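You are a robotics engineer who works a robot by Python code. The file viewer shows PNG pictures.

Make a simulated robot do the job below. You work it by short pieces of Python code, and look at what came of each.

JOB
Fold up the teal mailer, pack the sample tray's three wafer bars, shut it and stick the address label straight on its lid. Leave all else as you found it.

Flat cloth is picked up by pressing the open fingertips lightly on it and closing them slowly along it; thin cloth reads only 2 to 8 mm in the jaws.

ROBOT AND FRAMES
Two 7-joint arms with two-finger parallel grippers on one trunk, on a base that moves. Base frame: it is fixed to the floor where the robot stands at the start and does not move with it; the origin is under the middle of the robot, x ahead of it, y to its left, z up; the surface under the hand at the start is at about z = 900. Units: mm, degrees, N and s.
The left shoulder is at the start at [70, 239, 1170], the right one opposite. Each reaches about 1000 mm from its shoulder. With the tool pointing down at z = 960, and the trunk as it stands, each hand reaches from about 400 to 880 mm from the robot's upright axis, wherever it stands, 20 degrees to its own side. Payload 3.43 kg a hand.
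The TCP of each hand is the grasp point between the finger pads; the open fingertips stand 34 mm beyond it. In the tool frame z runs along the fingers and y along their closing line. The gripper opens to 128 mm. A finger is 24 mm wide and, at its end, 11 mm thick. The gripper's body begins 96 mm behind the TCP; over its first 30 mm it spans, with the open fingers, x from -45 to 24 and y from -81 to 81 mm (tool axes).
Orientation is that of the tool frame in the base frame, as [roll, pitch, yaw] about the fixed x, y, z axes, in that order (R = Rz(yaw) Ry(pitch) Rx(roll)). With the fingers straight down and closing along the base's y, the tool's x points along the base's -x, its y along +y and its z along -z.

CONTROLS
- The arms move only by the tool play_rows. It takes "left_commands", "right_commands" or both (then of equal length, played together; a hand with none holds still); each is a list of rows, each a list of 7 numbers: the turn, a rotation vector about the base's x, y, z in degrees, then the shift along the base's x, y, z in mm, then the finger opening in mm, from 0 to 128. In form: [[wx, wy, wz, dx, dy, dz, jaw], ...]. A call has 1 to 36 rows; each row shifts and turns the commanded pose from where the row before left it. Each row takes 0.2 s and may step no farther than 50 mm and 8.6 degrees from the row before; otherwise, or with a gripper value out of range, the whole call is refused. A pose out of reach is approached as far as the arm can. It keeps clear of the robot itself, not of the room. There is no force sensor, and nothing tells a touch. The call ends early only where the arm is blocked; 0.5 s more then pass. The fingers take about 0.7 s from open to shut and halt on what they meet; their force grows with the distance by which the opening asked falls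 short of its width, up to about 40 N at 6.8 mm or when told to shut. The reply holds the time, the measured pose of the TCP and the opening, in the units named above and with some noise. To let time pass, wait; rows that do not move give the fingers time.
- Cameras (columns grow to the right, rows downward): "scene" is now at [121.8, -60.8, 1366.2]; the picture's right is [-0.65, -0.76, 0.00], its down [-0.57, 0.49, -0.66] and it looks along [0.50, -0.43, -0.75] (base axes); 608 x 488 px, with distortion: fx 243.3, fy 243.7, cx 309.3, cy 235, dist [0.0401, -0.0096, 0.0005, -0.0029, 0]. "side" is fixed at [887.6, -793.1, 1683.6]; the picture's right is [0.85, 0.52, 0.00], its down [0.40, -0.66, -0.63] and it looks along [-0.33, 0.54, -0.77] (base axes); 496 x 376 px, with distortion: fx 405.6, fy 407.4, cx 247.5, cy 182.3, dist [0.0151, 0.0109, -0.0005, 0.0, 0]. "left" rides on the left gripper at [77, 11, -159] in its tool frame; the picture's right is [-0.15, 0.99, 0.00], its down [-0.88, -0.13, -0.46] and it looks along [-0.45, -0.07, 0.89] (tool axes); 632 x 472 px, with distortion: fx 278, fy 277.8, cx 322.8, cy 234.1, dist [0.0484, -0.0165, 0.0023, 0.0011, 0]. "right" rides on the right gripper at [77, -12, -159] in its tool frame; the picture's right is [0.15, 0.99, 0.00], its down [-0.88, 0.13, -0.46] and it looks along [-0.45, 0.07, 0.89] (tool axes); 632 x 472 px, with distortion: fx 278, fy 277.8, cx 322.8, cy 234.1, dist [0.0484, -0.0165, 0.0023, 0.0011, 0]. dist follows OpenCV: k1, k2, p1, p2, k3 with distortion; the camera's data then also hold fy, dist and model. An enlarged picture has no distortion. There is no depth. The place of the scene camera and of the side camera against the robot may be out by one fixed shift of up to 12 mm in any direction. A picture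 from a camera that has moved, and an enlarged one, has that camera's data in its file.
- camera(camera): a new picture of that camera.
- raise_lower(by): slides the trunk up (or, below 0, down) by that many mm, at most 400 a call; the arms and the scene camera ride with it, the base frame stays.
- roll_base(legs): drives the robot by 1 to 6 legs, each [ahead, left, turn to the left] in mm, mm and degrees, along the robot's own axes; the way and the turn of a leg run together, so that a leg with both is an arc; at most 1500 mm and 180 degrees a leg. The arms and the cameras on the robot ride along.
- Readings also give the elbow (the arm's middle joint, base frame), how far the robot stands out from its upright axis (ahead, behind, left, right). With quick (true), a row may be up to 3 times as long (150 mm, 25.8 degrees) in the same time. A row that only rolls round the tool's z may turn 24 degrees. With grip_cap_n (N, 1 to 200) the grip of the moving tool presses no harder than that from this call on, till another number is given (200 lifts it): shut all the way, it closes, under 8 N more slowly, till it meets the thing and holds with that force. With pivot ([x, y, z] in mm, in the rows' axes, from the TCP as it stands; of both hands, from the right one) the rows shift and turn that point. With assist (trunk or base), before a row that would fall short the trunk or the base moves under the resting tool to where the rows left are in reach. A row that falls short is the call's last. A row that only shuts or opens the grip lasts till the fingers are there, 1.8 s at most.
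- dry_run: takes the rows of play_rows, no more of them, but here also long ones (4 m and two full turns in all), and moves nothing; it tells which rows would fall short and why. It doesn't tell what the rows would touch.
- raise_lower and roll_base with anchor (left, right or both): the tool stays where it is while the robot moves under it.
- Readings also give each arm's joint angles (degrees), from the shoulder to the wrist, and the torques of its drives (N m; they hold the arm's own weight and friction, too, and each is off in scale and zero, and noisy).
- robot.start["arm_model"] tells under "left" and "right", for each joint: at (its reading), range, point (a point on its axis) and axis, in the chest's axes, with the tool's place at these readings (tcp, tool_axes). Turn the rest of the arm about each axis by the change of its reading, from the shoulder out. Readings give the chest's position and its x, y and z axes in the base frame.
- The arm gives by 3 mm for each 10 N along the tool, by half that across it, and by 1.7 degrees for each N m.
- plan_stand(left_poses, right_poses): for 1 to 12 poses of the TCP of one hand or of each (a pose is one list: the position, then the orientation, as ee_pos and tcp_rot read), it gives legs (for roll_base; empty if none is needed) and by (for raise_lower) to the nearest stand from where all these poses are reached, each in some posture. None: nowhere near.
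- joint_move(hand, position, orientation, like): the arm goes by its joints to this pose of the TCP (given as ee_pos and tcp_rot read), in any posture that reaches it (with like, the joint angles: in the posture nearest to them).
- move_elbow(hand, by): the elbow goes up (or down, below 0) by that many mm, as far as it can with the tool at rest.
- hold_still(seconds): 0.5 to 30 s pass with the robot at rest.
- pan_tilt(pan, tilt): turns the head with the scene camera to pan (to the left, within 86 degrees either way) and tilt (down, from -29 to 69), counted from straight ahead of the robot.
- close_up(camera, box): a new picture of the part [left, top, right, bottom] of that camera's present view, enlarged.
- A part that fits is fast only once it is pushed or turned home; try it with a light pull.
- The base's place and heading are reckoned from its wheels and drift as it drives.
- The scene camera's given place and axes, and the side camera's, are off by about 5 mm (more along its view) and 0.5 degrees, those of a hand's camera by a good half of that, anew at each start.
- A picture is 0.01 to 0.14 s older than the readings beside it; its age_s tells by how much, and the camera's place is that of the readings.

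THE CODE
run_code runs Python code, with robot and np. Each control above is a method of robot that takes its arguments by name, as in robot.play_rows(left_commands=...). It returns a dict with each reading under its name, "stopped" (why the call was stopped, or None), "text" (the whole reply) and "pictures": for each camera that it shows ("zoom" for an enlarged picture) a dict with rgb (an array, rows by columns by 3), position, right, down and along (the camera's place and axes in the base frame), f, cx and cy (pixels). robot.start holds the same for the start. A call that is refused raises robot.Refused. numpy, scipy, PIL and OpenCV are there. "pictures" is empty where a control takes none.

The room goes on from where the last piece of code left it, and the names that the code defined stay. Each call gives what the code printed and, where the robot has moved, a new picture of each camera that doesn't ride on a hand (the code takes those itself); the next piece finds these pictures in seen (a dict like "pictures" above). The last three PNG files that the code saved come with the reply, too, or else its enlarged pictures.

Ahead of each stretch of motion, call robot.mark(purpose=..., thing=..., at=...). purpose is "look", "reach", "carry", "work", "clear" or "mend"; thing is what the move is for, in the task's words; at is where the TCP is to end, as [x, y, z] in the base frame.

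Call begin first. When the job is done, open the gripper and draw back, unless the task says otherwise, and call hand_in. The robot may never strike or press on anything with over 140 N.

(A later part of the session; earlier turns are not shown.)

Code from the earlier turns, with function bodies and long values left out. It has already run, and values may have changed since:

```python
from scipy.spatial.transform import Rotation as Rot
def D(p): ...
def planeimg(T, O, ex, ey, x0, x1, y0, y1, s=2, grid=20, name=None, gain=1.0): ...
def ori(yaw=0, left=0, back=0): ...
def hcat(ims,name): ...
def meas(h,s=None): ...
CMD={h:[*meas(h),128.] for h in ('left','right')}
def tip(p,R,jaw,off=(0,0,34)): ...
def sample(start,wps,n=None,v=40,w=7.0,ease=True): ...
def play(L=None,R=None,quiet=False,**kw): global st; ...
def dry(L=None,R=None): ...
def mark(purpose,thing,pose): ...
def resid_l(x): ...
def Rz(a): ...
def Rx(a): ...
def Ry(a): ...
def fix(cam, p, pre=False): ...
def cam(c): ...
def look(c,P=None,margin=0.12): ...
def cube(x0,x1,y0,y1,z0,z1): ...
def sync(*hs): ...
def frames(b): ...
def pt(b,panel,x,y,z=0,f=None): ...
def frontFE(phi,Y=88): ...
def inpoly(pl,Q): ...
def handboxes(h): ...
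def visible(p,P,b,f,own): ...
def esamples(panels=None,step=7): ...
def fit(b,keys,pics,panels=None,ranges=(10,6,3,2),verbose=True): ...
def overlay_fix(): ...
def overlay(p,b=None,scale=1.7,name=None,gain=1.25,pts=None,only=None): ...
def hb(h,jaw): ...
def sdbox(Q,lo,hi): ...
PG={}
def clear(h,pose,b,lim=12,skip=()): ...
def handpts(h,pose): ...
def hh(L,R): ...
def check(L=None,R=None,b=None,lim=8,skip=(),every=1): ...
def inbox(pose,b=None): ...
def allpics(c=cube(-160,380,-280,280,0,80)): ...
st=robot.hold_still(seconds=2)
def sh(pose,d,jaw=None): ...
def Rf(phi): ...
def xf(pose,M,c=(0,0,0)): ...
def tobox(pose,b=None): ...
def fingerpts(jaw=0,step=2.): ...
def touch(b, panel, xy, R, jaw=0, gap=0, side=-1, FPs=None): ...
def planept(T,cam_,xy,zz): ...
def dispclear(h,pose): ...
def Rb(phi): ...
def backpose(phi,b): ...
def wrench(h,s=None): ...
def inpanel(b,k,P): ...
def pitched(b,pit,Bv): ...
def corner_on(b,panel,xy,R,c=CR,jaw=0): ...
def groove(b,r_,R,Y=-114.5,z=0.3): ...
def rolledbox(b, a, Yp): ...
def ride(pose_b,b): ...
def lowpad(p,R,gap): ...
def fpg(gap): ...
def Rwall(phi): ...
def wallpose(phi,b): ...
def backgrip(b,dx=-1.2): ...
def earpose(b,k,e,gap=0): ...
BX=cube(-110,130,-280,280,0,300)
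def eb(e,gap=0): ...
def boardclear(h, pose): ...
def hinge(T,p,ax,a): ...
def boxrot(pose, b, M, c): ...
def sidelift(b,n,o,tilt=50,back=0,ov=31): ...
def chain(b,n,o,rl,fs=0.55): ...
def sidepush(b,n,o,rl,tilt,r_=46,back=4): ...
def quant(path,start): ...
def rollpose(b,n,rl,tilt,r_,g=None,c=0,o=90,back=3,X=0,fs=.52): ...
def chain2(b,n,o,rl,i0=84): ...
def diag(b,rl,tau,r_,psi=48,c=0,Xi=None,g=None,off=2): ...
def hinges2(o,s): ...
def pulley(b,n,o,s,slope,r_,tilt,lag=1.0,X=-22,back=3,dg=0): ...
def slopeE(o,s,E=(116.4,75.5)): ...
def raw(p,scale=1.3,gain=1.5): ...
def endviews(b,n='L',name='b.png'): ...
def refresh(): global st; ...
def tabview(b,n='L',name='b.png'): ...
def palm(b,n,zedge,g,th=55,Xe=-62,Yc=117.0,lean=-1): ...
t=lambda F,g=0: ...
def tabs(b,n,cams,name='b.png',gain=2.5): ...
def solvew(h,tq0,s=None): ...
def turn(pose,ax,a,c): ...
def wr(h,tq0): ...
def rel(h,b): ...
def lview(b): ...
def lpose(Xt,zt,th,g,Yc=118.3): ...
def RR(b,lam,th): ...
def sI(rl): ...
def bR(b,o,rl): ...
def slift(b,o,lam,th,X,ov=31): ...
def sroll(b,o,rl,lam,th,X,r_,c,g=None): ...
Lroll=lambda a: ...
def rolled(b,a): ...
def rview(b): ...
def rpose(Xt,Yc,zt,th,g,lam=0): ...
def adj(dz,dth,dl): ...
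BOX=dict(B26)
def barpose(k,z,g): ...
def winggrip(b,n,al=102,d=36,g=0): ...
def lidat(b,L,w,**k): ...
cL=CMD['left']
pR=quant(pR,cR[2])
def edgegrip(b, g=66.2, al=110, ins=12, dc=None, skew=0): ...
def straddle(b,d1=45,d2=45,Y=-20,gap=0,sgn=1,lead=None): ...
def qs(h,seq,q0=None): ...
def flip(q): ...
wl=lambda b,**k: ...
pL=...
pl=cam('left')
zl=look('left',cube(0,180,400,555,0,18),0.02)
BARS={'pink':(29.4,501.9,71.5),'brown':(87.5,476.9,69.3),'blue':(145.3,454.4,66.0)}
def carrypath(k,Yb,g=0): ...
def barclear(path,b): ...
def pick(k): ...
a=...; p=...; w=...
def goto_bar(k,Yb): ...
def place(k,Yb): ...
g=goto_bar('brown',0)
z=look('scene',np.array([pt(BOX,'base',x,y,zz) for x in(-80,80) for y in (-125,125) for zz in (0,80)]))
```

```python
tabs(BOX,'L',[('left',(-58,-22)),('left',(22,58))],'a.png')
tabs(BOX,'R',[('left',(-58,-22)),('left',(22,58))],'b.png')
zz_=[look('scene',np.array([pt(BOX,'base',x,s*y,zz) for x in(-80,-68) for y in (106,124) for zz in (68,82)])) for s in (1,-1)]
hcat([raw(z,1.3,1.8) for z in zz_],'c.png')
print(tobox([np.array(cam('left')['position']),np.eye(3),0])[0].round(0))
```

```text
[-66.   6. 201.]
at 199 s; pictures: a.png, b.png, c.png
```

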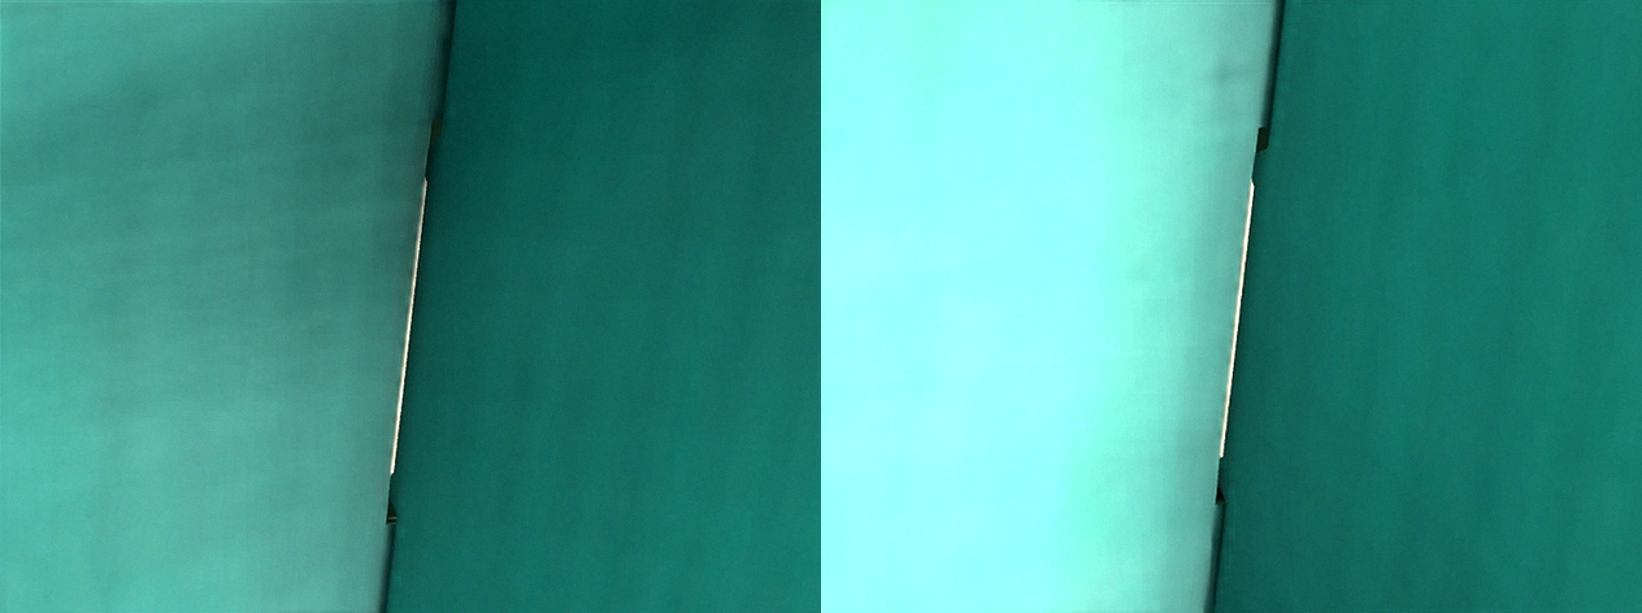

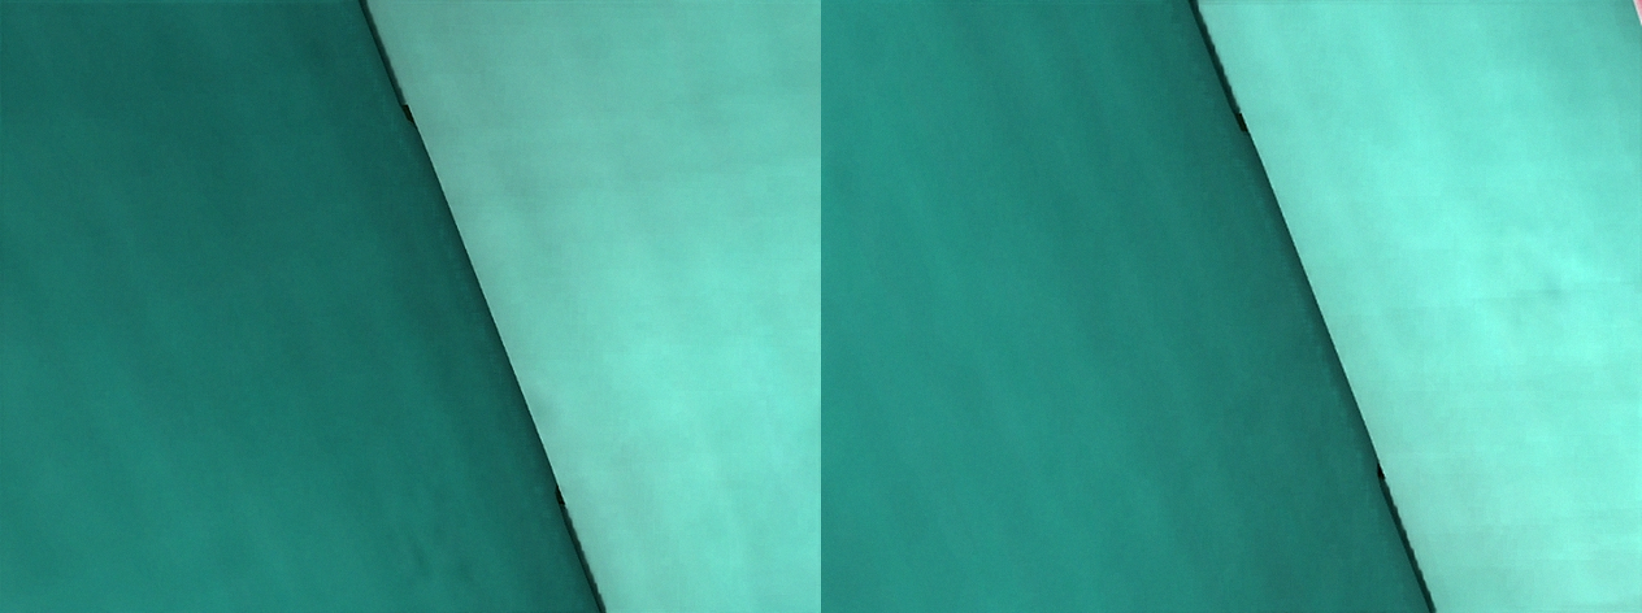

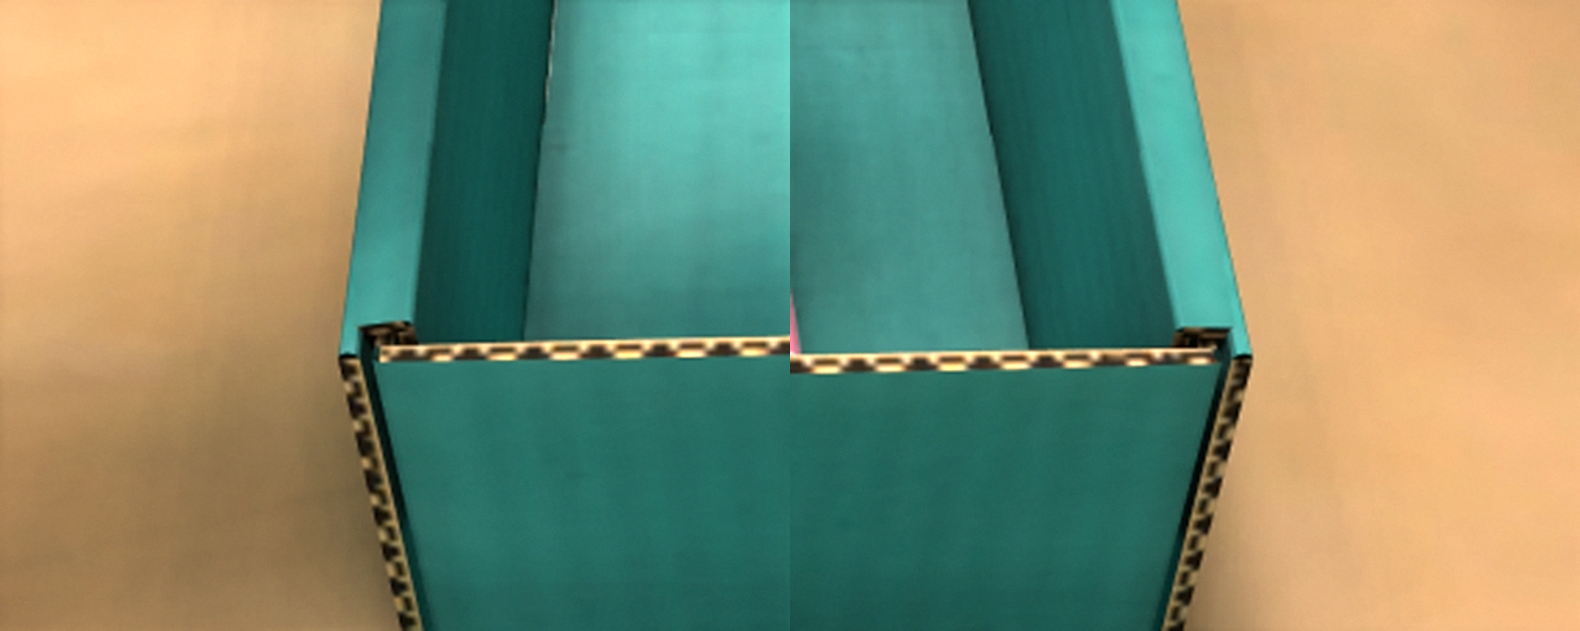

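```python
P=allpics(BX);B27=fit(BOX,['x','y','yaw','F','B'],P,ranges=(5,3,2));BOX=dict(B27)
c0=CMD['left'];mark('clear','brown wafer bar',c0)
play(L=[[c0[0],c0[1],46.]],quiet=True,grip_cap_n=200);c0=CMD['left']
pp=lambda z:inbox(tip([-5,110-23,z],ori(0,0,0),46))
w=[[c0[0]+[0,0,35],c0[1],46.],[c0[0]+[-2,8,72],c0[1],46.],inbox(tip([-3,55,97],ori(0,0,0),46)),pp(90)]
p=sample(c0,w,v=40)+[pp(81),pp(75),pp(70.5)]
tqL=list(st['left_joint torques'])
mark('work','left side wall of the mailer',p[-1]);play(L=p);rel('left',BOX)
tabs(BOX,'L',[('left',(-58,-22)),('scene',(22,58))],'a.png')
```

```text
{'x': (40.9, 0.3), 'y': (-15.5, 0.2), 'yaw': (1.1, 0.1), 'F': (86.9, 0.3), 'B': (84.7, 0.1)} n [16, 84, 130, 24] med 0.56
EXTRA ["left joints allow a turn about the tool's z of: [60.0, -290.0]"]
EXTRA ["left joints allow a turn about the tool's z of: [60.0, -290.0]"]
t 201.8
left tip [35.5 71.6 76.6] meas-cmd [ 1.3 -0.9  6.1] rot [1.8 0.  0.8] gap 46.2 q [ 103   21 -112   97  -80   74 -106] tq [20.2  0.   3.6 -0.7  0.5 -0.5  0.1]
right tip [ 141.7 -182.8  238.4] meas-cmd [-1.2  2.7 -1.5] rot [-0.1  0.2 -0.2] gap 25.4 q [ 109   23 -104   65  112  -96  -50] tq [26.8 -1.7  8.4 -3.4  0.  -0.3  0. ]
left pads [-3.4 64.1 75.9] [ -4.  110.3  77.3] z [-0.    0.03 -1.  ] y [-0.01  1.    0.03] edge [-27.7  82.8 206.6]
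at 202 s; pictures: scene, side, a.png
```

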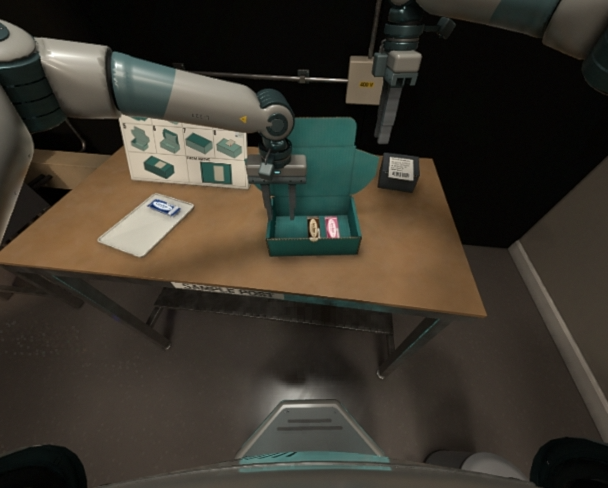

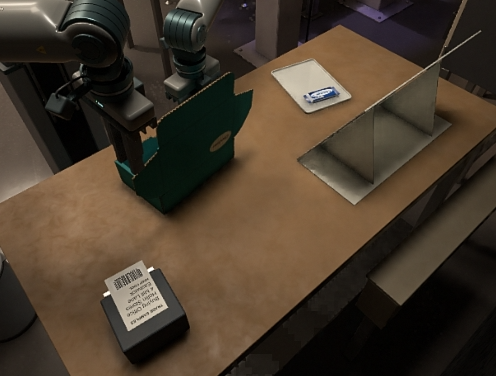

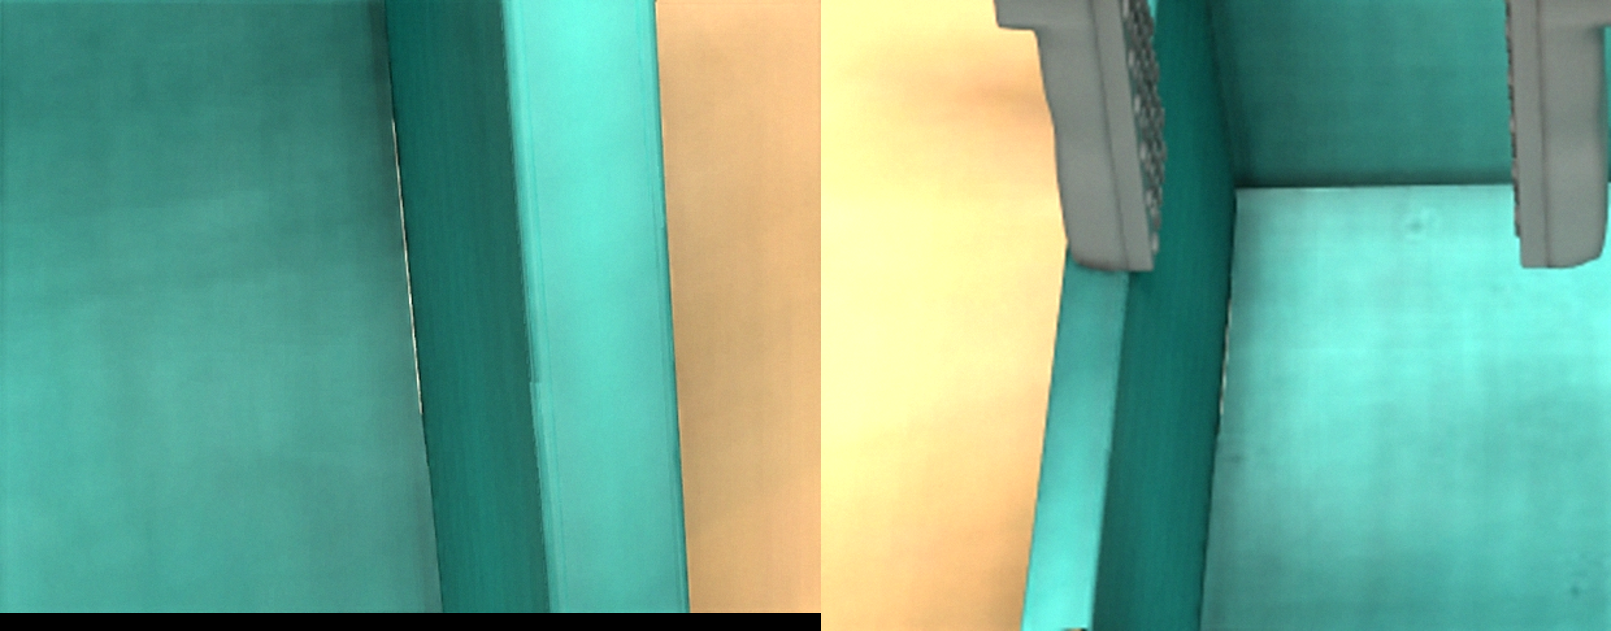

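```python
p=[pp(66.5),pp(62.5)]
mark('work','left side wall of the mailer',p[-1]);play(L=p);rel('left',BOX);wr('left',tqL)
tabs(BOX,'L',[('left',(-58,-22)),('scene',(22,58))],'a.png')
```

```text
EXTRA ["left joints allow a turn about the tool's z of: [60.0, -290.0]"]
t 202.5
left tip [35.1 72.  75. ] meas-cmd [ 0.9 -0.9 12.5] rot [2.7 0.1 0.8] gap 46.3 q [ 102   20 -112   97  -81   74 -106] tq [12.8  0.9 -2.2 -1.2 -0.1 -1.   0. ]
right tip [ 141.4 -184.   238.4] meas-cmd [-1.4  1.4 -1.5] rot [-0.   0.2 -0.2] gap 25.4 q [ 108   22 -104   65  112  -96  -50] tq [27.4 -1.9  7.9 -3.   0.1 -0.3  0.1]
left pads [-3.8 64.5 73.9] [ -4.4 110.8  76.1] z [-0.    0.05 -1.  ] y [-0.01  1.    0.05] edge [-28.   81.2 204.9]
F [-4.8  1.2 31.1] M about tip [ 0.28 -0.76  0.  ] offset [24.  9.  3.]
at 202 s; pictures: scene, side, a.png
```

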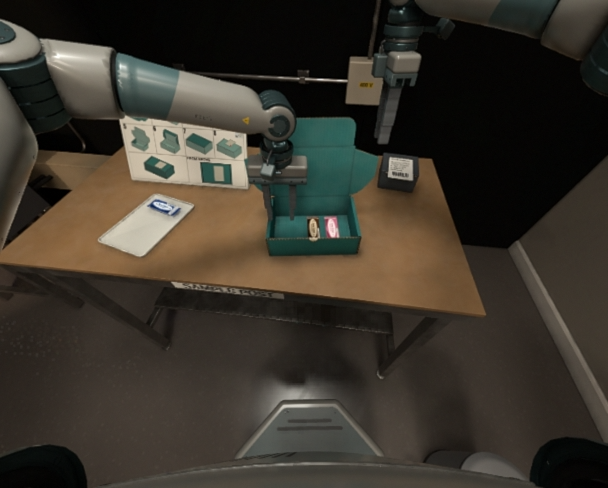

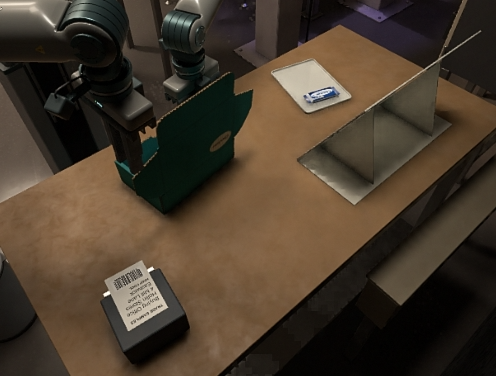

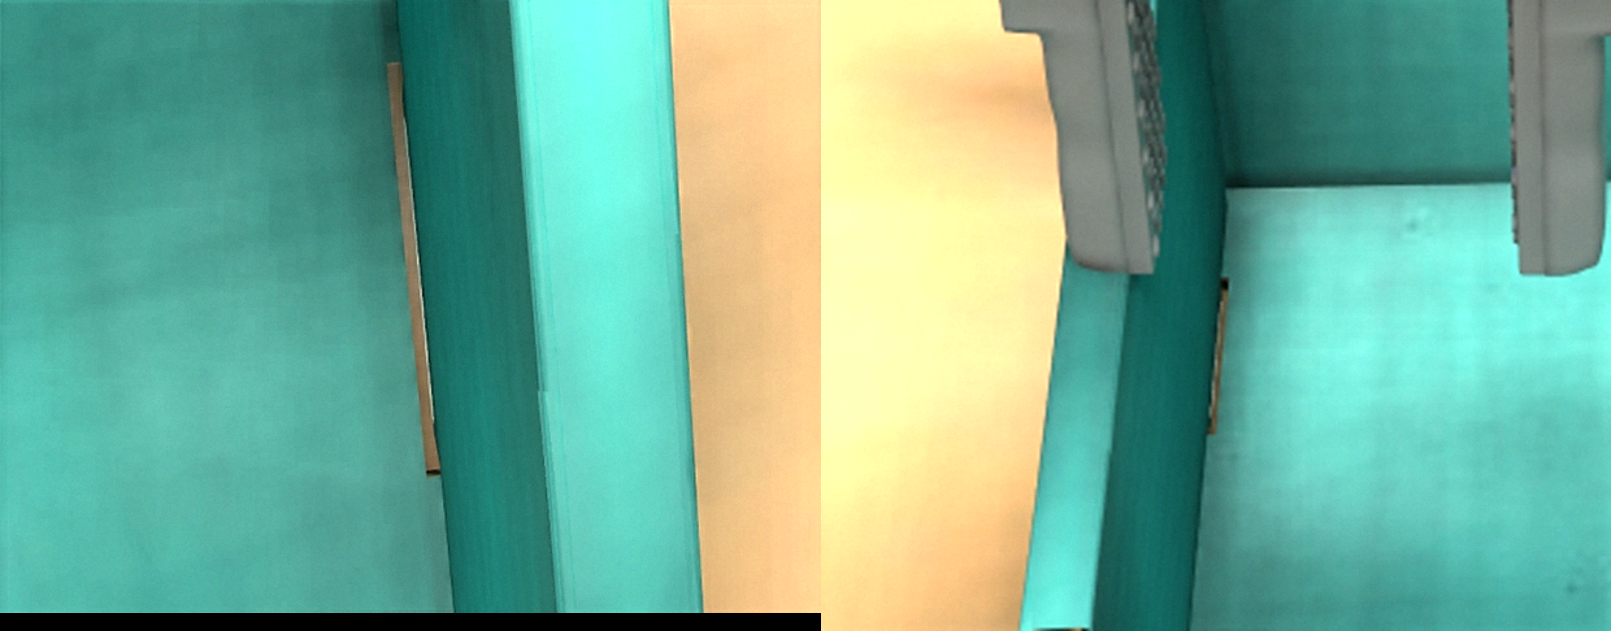

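```python
p=[pp(70),pp(80),inbox(tip([-8,100,102],ori(2,0,0),50))]
mark('clear','left side wall of the mailer',p[-1]);play(L=p)
tabs(BOX,'L',[('left',(-58,-22)),('scene',(22,58))],'a.png')
zz_=[look('scene',np.array([pt(BOX,'base',x,s*y,zz) for x in(-80,-68) for y in (106,124) for zz in (68,82)])) for s in (1,-1)]
hcat([raw(z,1.3,1.8) for z in zz_],'c.png')
```

```text
EXTRA ["left joints allow a turn about the tool's z of: [60.0, -290.0]"]
t 204.4
left tip [ 32.1  85.6 101.6] meas-cmd [ 1.4  0.4 -0.4] rot [1.6 0.6 0.4] gap 50.5 q [ 105   23 -110   99  -79   76 -105] tq [26.7  0.2  7.5 -2.1 -0.  -0.1  0.1]
right tip [ 143.6 -183.2  237.9] meas-cmd [ 0.8  2.2 -2. ] rot [-0.1  0.2 -0.4] gap 25.4 q [ 109   23 -104   65  112  -96  -50] tq [27.2 -1.5  8.5 -3.2  0.1 -0.4  0.1]
at 204 s; pictures: scene, side, a.png, c.png
```

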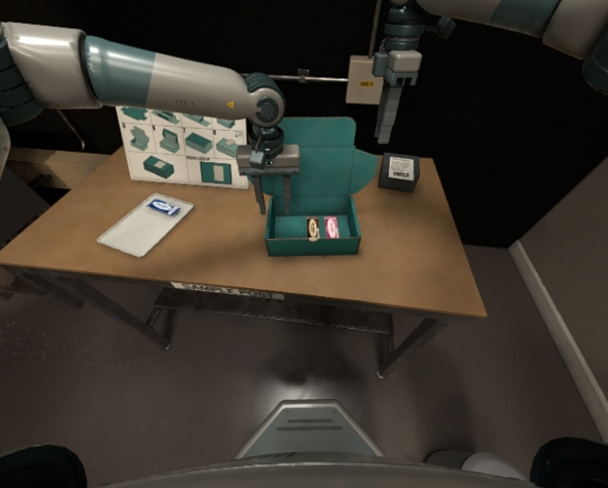

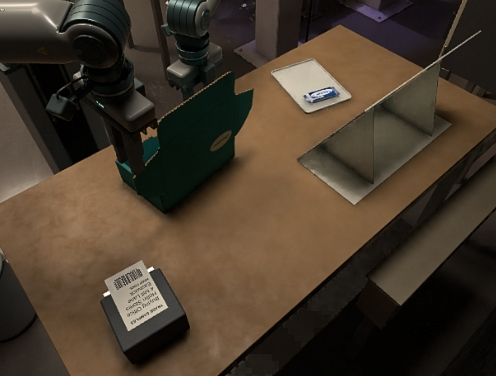

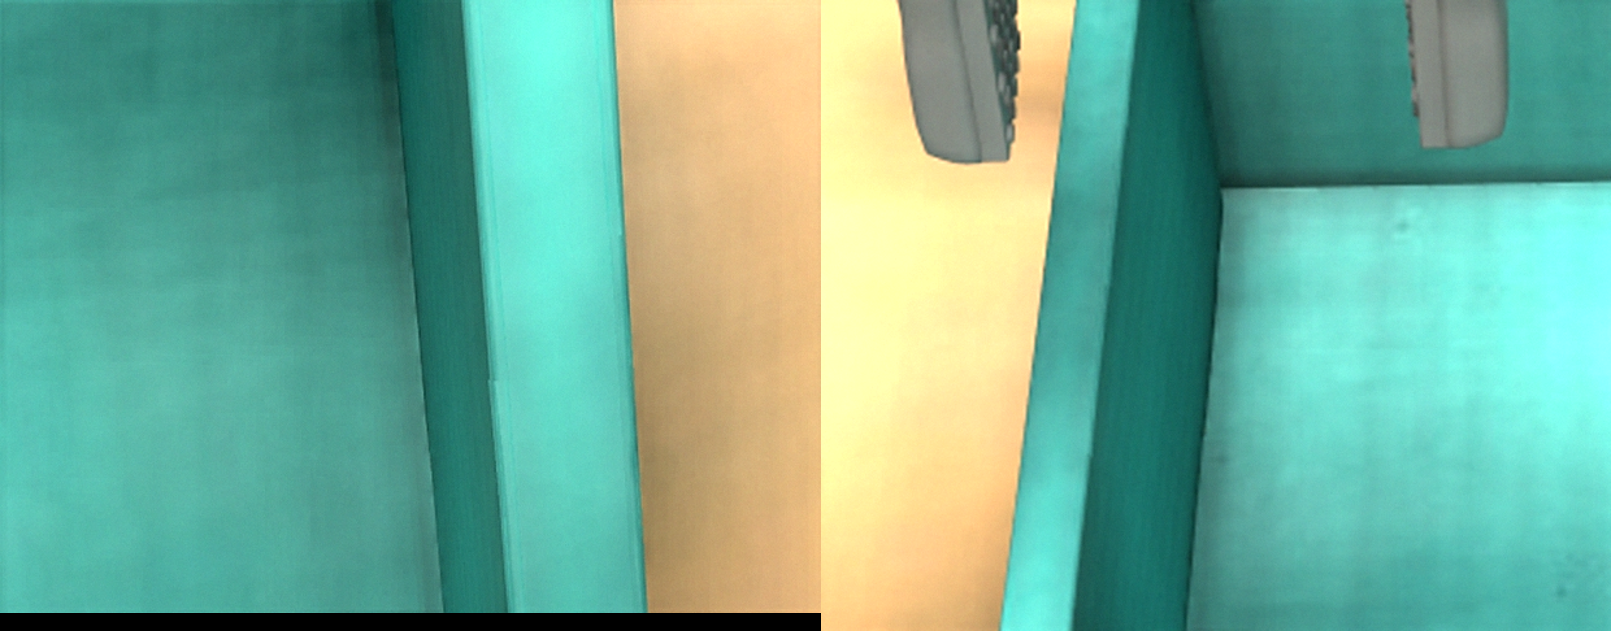

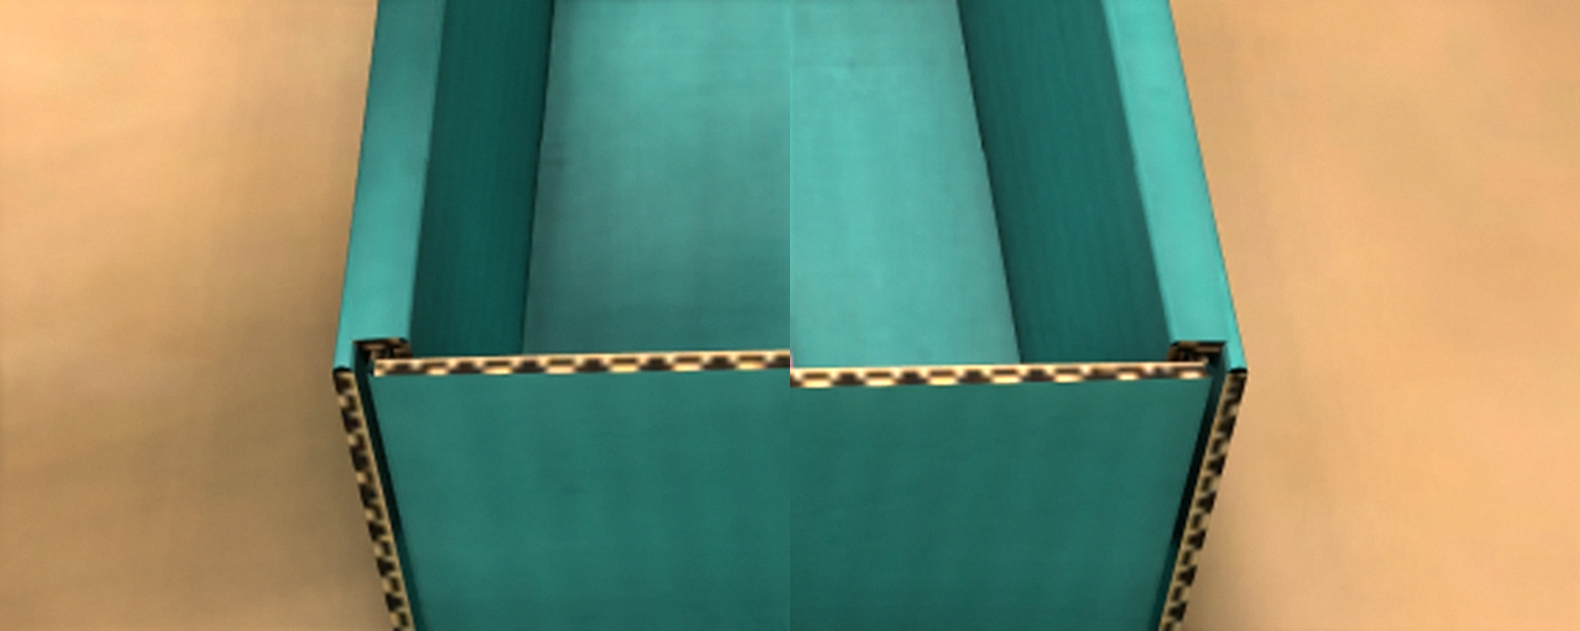

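```python
k='blue';x,y,ps=BARS[k];c0=CMD['left']
w=[tip([30,185,106],ori(ps*.26,0,0),50),tip([40,300,100],ori(ps*.6,0,0),50),tip([x*.8+.2*30,y-40,78],ori(ps*.93,0,0),50),barpose(k,42,50),barpose(k,8.0,50)]
w[-1][0]=w[-1][0]+[-2,0,0];w[-2][0]=w[-2][0]+[-2,0,0]
p=sample(c0,w,v=44,w=8);check(L=p,b=BOX,lim=8,skip=('base',));print(len(p),min(boardclear('left',q) for q in p))
mark('reach','blue wafer bar',p[-1]);play(L=p,quiet=True)
c0=CMD['left'];play(L=[[c0[0],c0[1],0.]],grip_cap_n=10)
if 28<st['left_finger_gap']<42:
    e=place('blue',58)
z=look('scene',np.array([pt(BOX,'base',x,y,zz) for x in(-80,80) for y in (-125,125) for zz in (0,80)]))
hcat([raw(cam('left'),1.3,1.2),raw(z,1.3,1.2)],'a.png')
tabs(BOX,'L',[('left',(-58,-22)),('left',(22,58))],'b.png')
```

```text
12 L {'table': (8.0, 'f+')} R {} hh 519.8
13 101.4
EXTRA ["left joints allow a turn about the tool's z of: [70.0, -270.0]"]
EXTRA ["left joints allow a turn about the tool's z of: [70.0, -270.0]"]
t 209.7
left tip [142.  456.8   7.5] meas-cmd [-0.3  2.3 -0.5] rot [0.2 1.7 0.8] gap 36.6 q [  96   44 -118   63  -75   72  -97] tq [28.  -0.8  6.5 -2.5  0.   0.   0.1]
right tip [ 144.3 -181.9  238.1] meas-cmd [ 1.4  3.6 -1.8] rot [-0.1  0.2 -0.4] gap 25.4 q [ 109   23 -104   65  112  -96  -50] tq [27.3 -1.   8.8 -3.3  0.1 -0.4  0.1]
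18 (16.3, 'B')
EXTRA ["left joints allow a turn about the tool's z of: [60.0, -290.0]"]
t 213.6
left tip [46.4 40.5  5.5] meas-cmd [-1.3 -2.9 -0.3] rot [1.4 0.2 1. ] gap 36.6 q [  96   16 -113   91  -85   70 -105] tq [26.5  1.3  6.5 -1.   0.1 -0.1  0.1]
right tip [ 144.1 -184.3  237.8] meas-cmd [ 1.3  1.2 -2.1] rot [-0.1  0.2 -0.4] gap 25.4 q [ 109   23 -104   65  112  -96  -50] tq [27.4 -1.2  8.3 -3.2  0.2 -0.4  0.1]
at 214 s; pictures: scene, side, a.png, b.png
```

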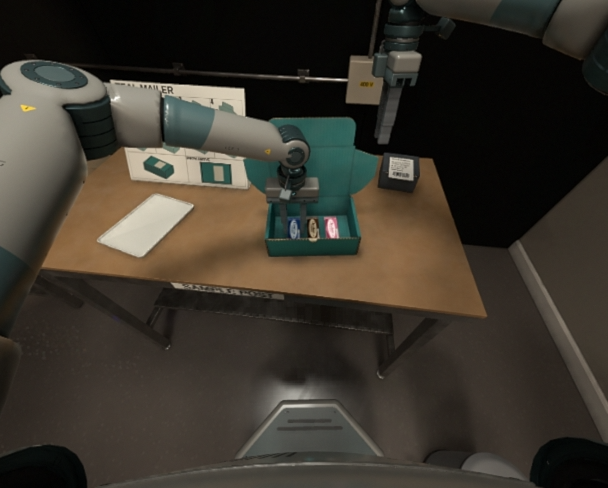

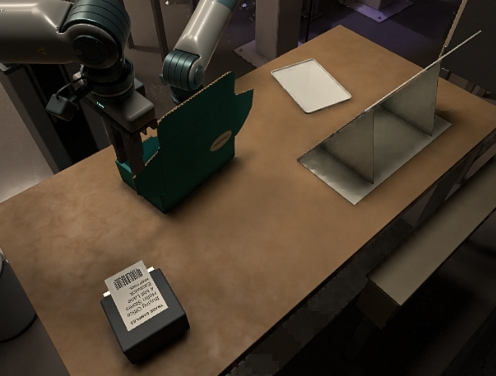

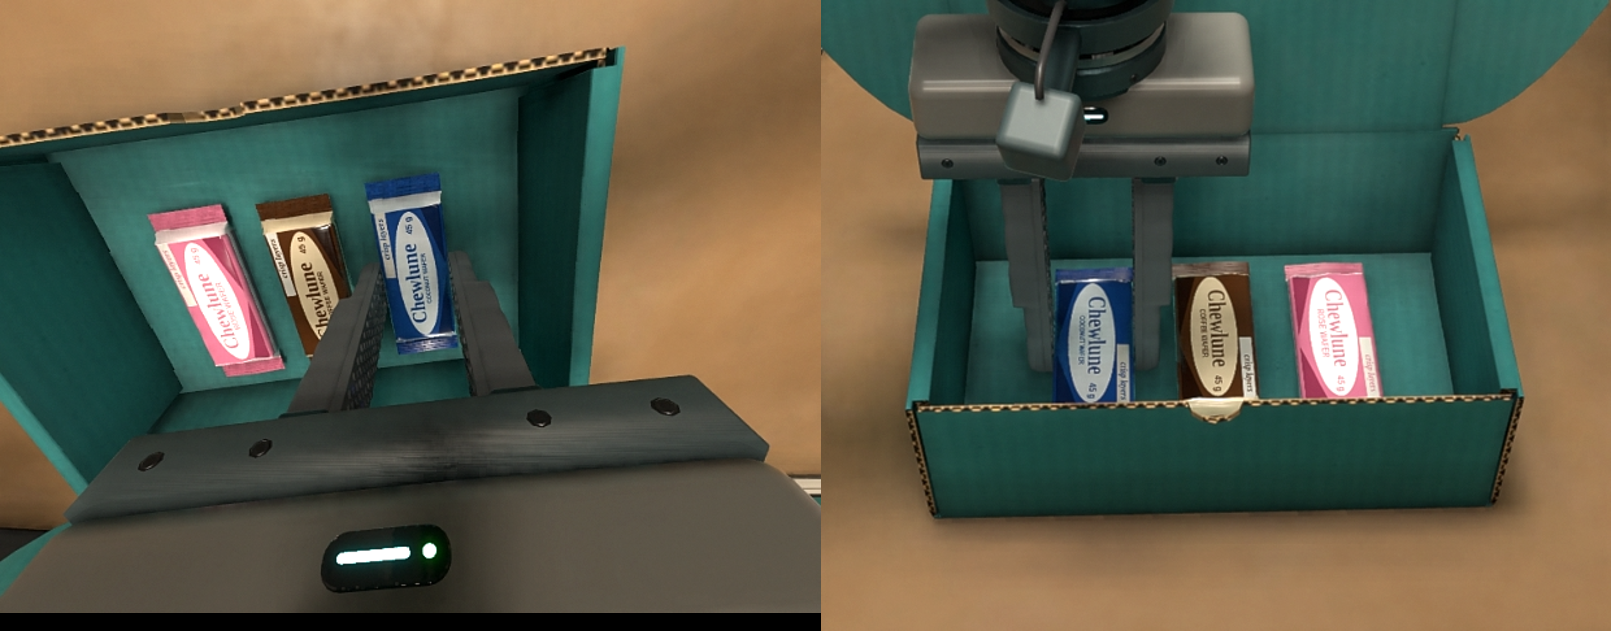

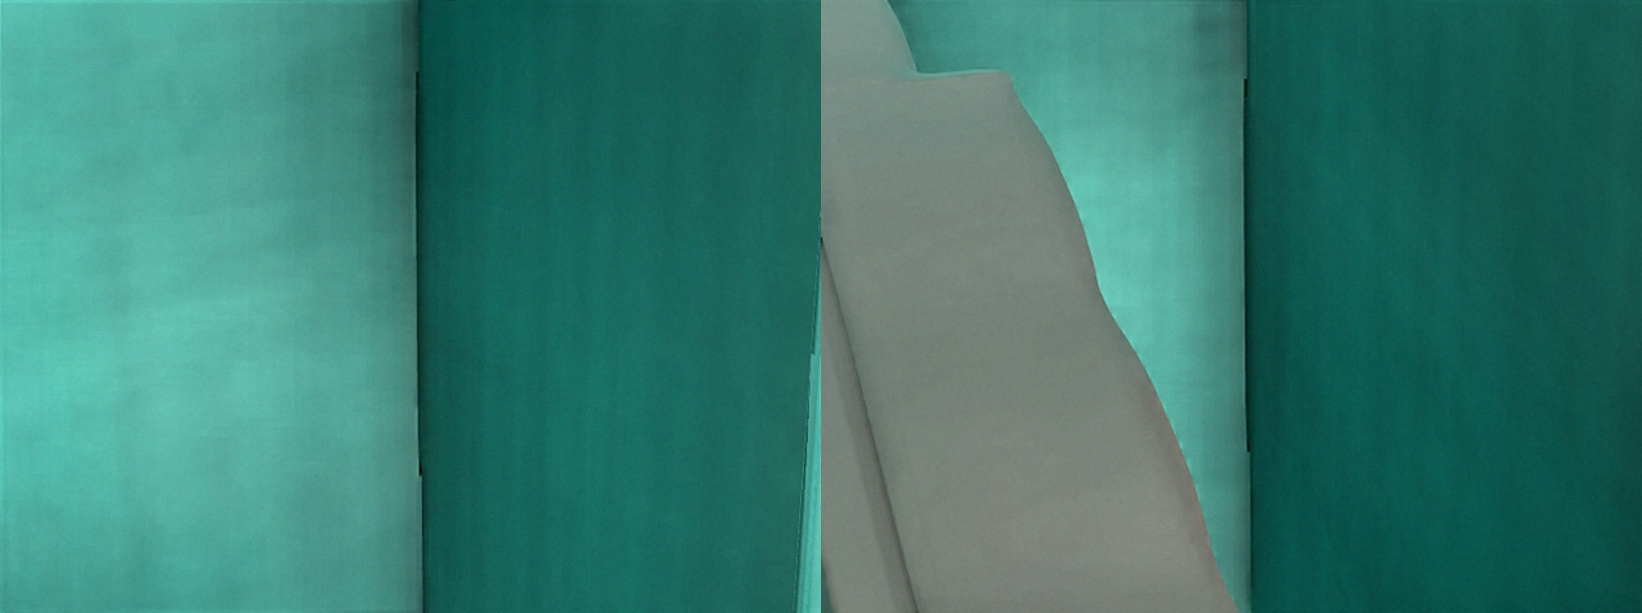

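```python
P=allpics(BX);B28=fit(BOX,['x','y','yaw','F','B','lid','wL','wR','tuck'],P,ranges=(5,3,2));BOX=dict(B28)
c0=CMD['left'];mark('clear','blue wafer bar',c0)
play(L=[[c0[0],c0[1],46.]],quiet=True,grip_cap_n=200);c0=CMD['left']
preL=wl(BOX,al=150,g=26);preR=winggrip(BOX,'R',al=150,g=26)
w=[[c0[0]+[0,0,35],c0[1],46.],[c0[0]+[0,3,75],Rz(5)@c0[1],44.],inbox(tip([16,95,160],ori(35,0,0),36)),inbox(tip([48,135,228],ori(70,0,-3),26)),wl(BOX,al=162,g=26),preL]
pL=quant(sample(c0,w,v=42,w=8),46);n=len(pL)
pR=[CMD['right']]*(n-5)+sample(CMD['right'],[preR],n=5)
check(L=pL,R=pR,b=BOX,lim=10,skip=('base',));print(n,min(boardclear('left',q) for q in pL));dry(L=pL,R=pR)
```

```text
{'x': (43.3, 0.6), 'y': (-13.7, 0.2), 'yaw': (0.7, 0.1), 'F': (85.4, 0.5), 'B': (88.7, 1.0), 'lid': (-5.0, 1.3), 'wL': (4.8, 0.8), 'wR': (-4.3, 0.9), 'tuck': (0.9, 0.6)} n [11, 96, 116, 27] med 0.47
EXTRA ["left joints allow a turn about the tool's z of: [60.0, -290.0]"]
17 171.5
every row is in reach
at 215 s; pictures: scene, side, 906_zoom.png, 908_zoom.png
```

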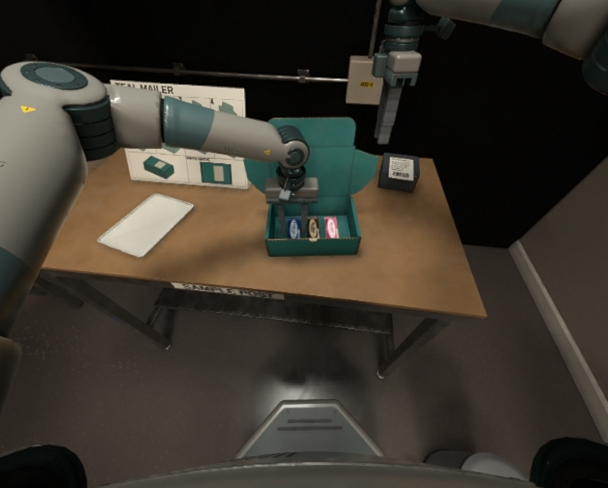

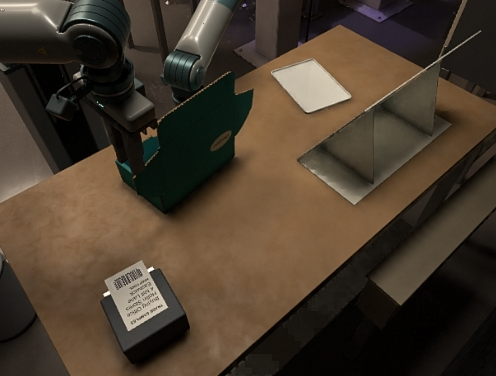

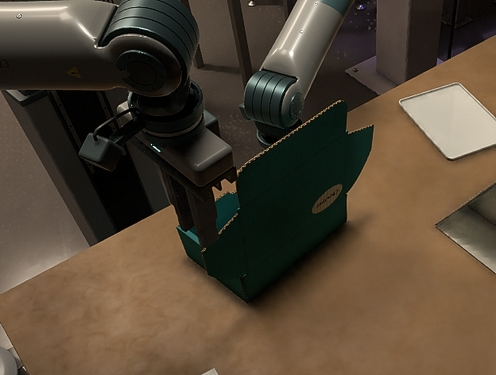

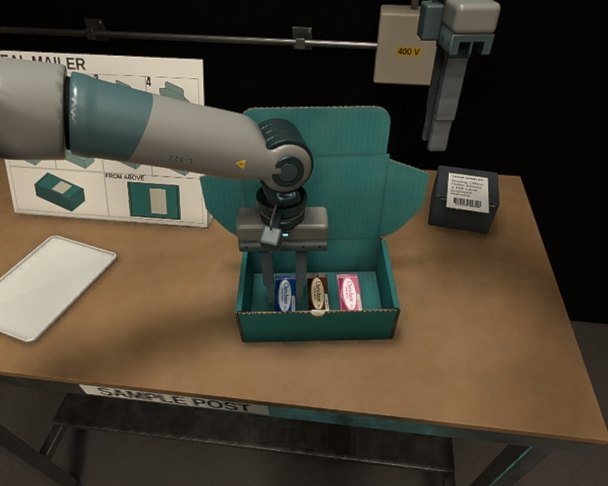

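```python
BOX=fit(B27,['x','y','yaw','F','B'],P,ranges=(5,3,2))
preL=wl(BOX,al=150,g=26);preR=winggrip(BOX,'R',al=150,g=26)
w[-2:]=[wl(BOX,al=162,g=26),preL]
pL=quant(sample(c0,w,v=42,w=8),46);n=len(pL)
pR=[CMD['right']]*(n-5)+sample(CMD['right'],[preR],n=5)
mark('reach','lid wings of the mailer',preL)
play(L=pL,R=pR)
P=allpics(BX)
B29=fit(BOX,['x','y','yaw','F','B'],P,ranges=(6,4,3,2))
B29b=fit(B29,['B','lid','wL','wR','tuck'],P,ranges=(4,3,2))
hcat([overlay(P[0],B29,1.3),overlay(P[3],B29,1.3)],'a.png')
hcat([overlay(P[1],B29,1.5),overlay(P[2],B29,1.3)],'b.png')
for h,n_ in (('left','L'),('right','R')):
    m=meas(h);print(inpanel(B29,'w'+n_,m[0]+34*m[1][:,2]).round(1),inpanel(B29b,'w'+n_,m[0]+34*m[1][:,2]).round(1))
```

```text
{'x': (43.1, 0.3), 'y': (-13.5, 0.1), 'yaw': (1.0, 0.1), 'F': (85.6, 0.3), 'B': (85.2, 0.1)} n [6, 76, 121, 25] med 0.38
EXTRA ["left joints allow a turn about the tool's z of: [130.0, -230.0]", "right joints allow a turn about the tool's z of: [230.0, -120.0]"]
t 219.1
left tip [136.4 134.2 222.7] meas-cmd [ 1.8  0.8 -2.7] rot [-0.4  1.8  0.5] gap 26.6 q [ 112   18 -114   66  -59   88  -46] tq [30.   0.8  6.2 -3.9  0.2  0.   0. ]
right tip [ 142.2 -154.8  224. ] meas-cmd [ 1.6  2.5 -1.3] rot [-0.1  0.3  0.1] gap 25.4 q [ 107   21 -103   67  111  -94  -47] tq [28.9 -1.4  9.3 -2.6  0.2 -0.5  0.1]
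{'x': (41.8, 0.4), 'y': (-13.0, 0.2), 'yaw': (1.0, 0.1), 'F': (89.4, 0.4), 'B': (85.0, 0.1)} n [23, 69, 162, 29] med 0.42
{'B': (84.9, 0.7), 'lid': (0.8, 1.0), 'wL': (0.4, 1.3), 'wR': (-1.1, 0.8), 'tuck': (-2.0, 0.9)} n [22, 80, 161, 29] med 0.43
[299.  145.5  -2.5] [299.  145.5  -4.3]
[ 300.4 -143.5   -3. ] [ 300.3 -143.6   -3.9]
at 219 s; pictures: scene, side, a.png, b.png
```

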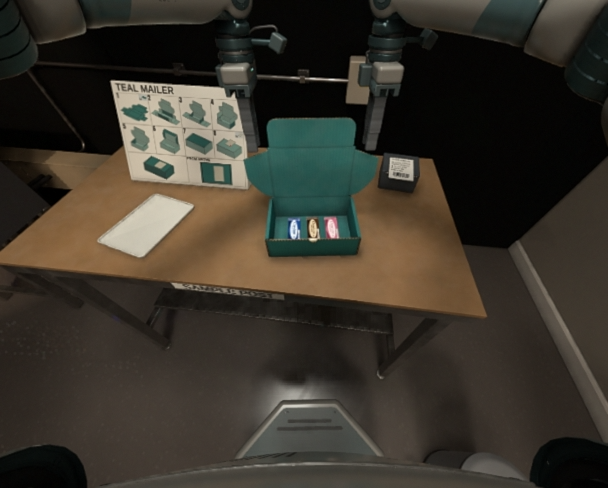

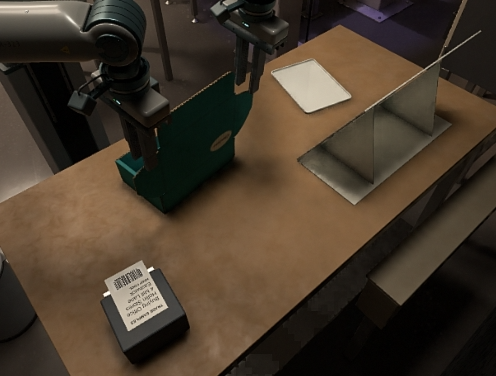

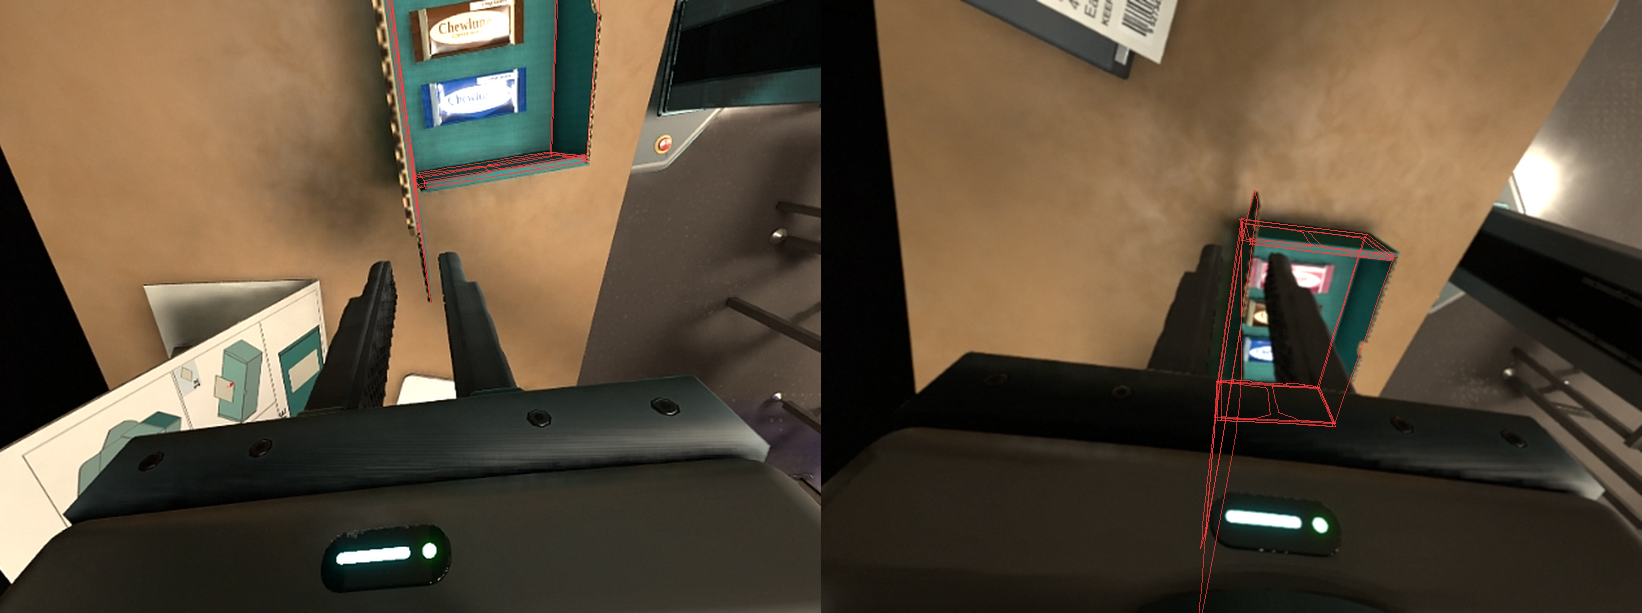

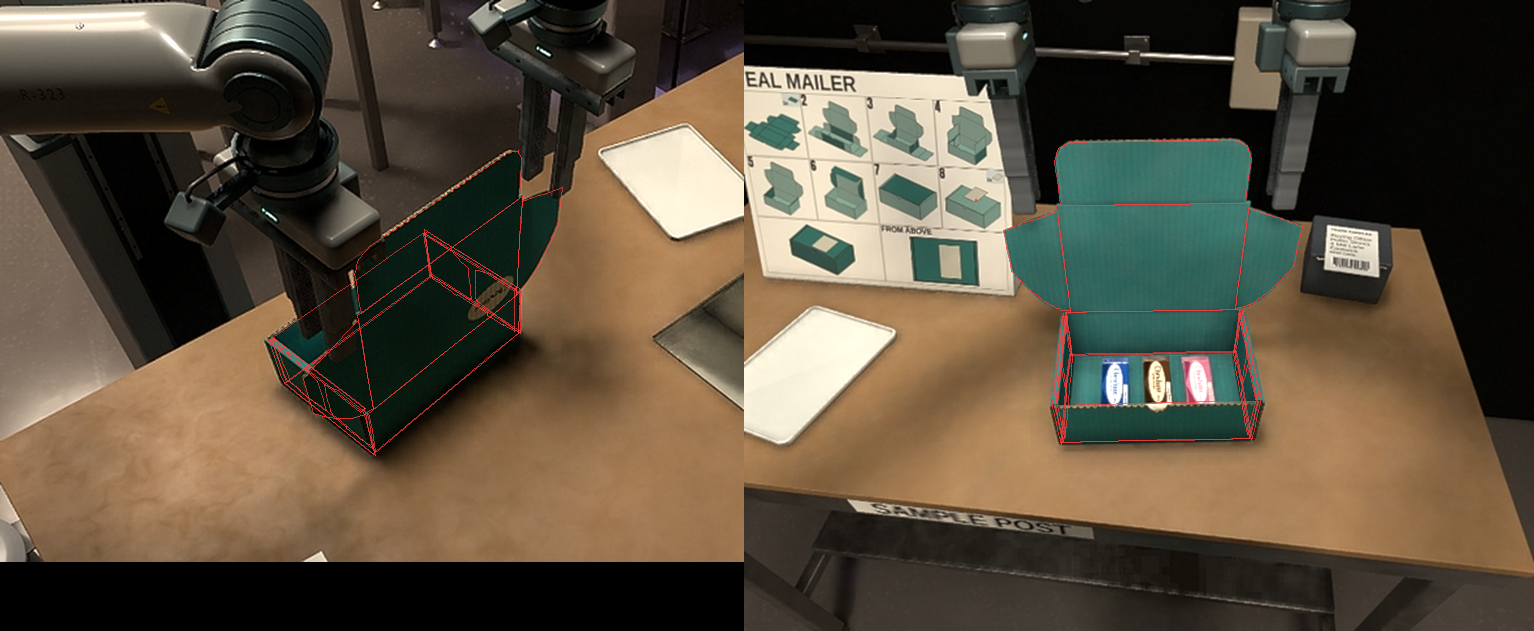

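```python
BOX=dict(B29)
def offs(h):
    m=meas(h);c=CMD[h];return c[0]-m[0],c[1]@m[1].T
OFF={h:offs(h) for h in ('left','right')}
def comp(h,q,k=1.0):
    d,Rm=OFF[h];return [q[0]+d*k,Rot.from_rotvec(Rot.from_matrix(Rm).as_rotvec()*k).as_matrix()@q[1],q[2]]
GL=lambda b,**k:comp('left',wl(b,**k));GR=lambda b,**k:comp('right',winggrip(b,'R',**k))
pL=[GL(BOX,al=a,g=26) for a in (138,120,107)]+[GL(BOX,al=103,g=20)];pR=[GR(BOX,al=a,g=26) for a in (138,120,107)]+[GR(BOX,al=103,g=20)]
check(L=pL,R=pR,b=BOX,lim=9)
mark('reach','lid wings of the mailer',pL[-1])
play(L=pL,R=pR,quiet=True)
play(L=[GL(BOX,al=103)],R=[GR(BOX,al=103)],grip_cap_n=25)
if all(1.5<st[h+'_finger_gap']<4.5 for h in ('left','right')):
    ws=[4,11,19,27,35,43,51,59,67,75,82,88,91]
    pL=[GL(dict(BOX,wL=w_),al=103) for w_ in ws];pR=[GR(dict(BOX,wR=w_),al=103) for w_ in ws]
    check(L=pL,R=pR,b=[dict(BOX,wL=w_,wR=w_) for w_ in ws],lim=9,skip=('wL','wR'))
    mark('work','lid wings of the mailer',pL[-1]);play(L=pL,R=pR,grip_cap_n=25)
P=allpics(BX)
B30=fit(dict(BOX,wL=90,wR=90),['x','y','yaw','F','B','wL','wR'],P,ranges=(6,4,3,2))
hcat([overlay(P[1],B30,1.5),overlay(P[2],B30,1.3)],'b.png')
def corners(b,name='a.png'):
    zz_=[look('scene',np.array([pt(b,'base',x,s*y,zz) for x in(-20,90) for y in (95,125) for zz in (70,120)])) for s in (1,-1)]
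    hcat([raw(z,1.3,1.6) for z in zz_],name)
corners(B30)
```

```text
3 L {'wL': (7.1, 'f-')} R {'wR': (7.4, 'f-')} hh 137.5
EXTRA ["left joints allow a turn about the tool's z of: [130.0, -230.0]", "right joints allow a turn about the tool's z of: [230.0, -120.0]"]
EXTRA ["left joints allow a turn about the tool's z of: [130.0, -230.0]", "right joints allow a turn about the tool's z of: [230.0, -120.0]"]
t 222.4
left tip [131.1 132.6 179.8] meas-cmd [ 1.6 -0.9 -1.3] rot [-0.1  1.6  0.8] gap 2.1 q [ 110   19 -116   71  -62   83  -44] tq [28.6  1.9  5.1 -3.9 -0.5 -0.1  0.1]
right tip [ 134.5 -156.8  179.4] meas-cmd [-0.2  2.7 -0.3] rot [-0.3  0.3 -0.3] gap 1.8 q [ 105   23 -105   71  109  -89  -44] tq [27.9  0.3  8.6 -2.8 -0.1 -0.5  0.1]
EXTRA ["left joints allow a turn about the tool's z of: [230.0, -130.0]", "right joints allow a turn about the tool's z of: [130.0, -220.0]"]
t 225.4
left tip [ 95.3  95.2 182.4] meas-cmd [ 0.3 -0.6 -1.8] rot [-0.8  0.3  0.7] gap 2.1 q [ 119   16 -127   81  -53   72   51] tq [29.1 -0.4  6.9 -5.   0.2 -1.2  0. ]
right tip [  99.8 -121.2  182.5] meas-cmd [ 1.1  2.1 -0.3] rot [ 0.1 -0.5 -0. ] gap 2.0 q [ 112   21 -115   80  117  -81   52] tq [26.  -2.2  9.4 -3.3  0.9  0.2  0. ]
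{'x': (43.7, 0.2), 'y': (-15.9, 0.2), 'yaw': (2.2, 0.1), 'F': (90.5, 0.2), 'B': (85.6, 0.1), 'wL': (95.3, 1.0), 'wR': (93.0, 0.3)} n [53, 80, 76, 60] med 0.51
at 225 s; pictures: scene, side, b.png, a.png
```

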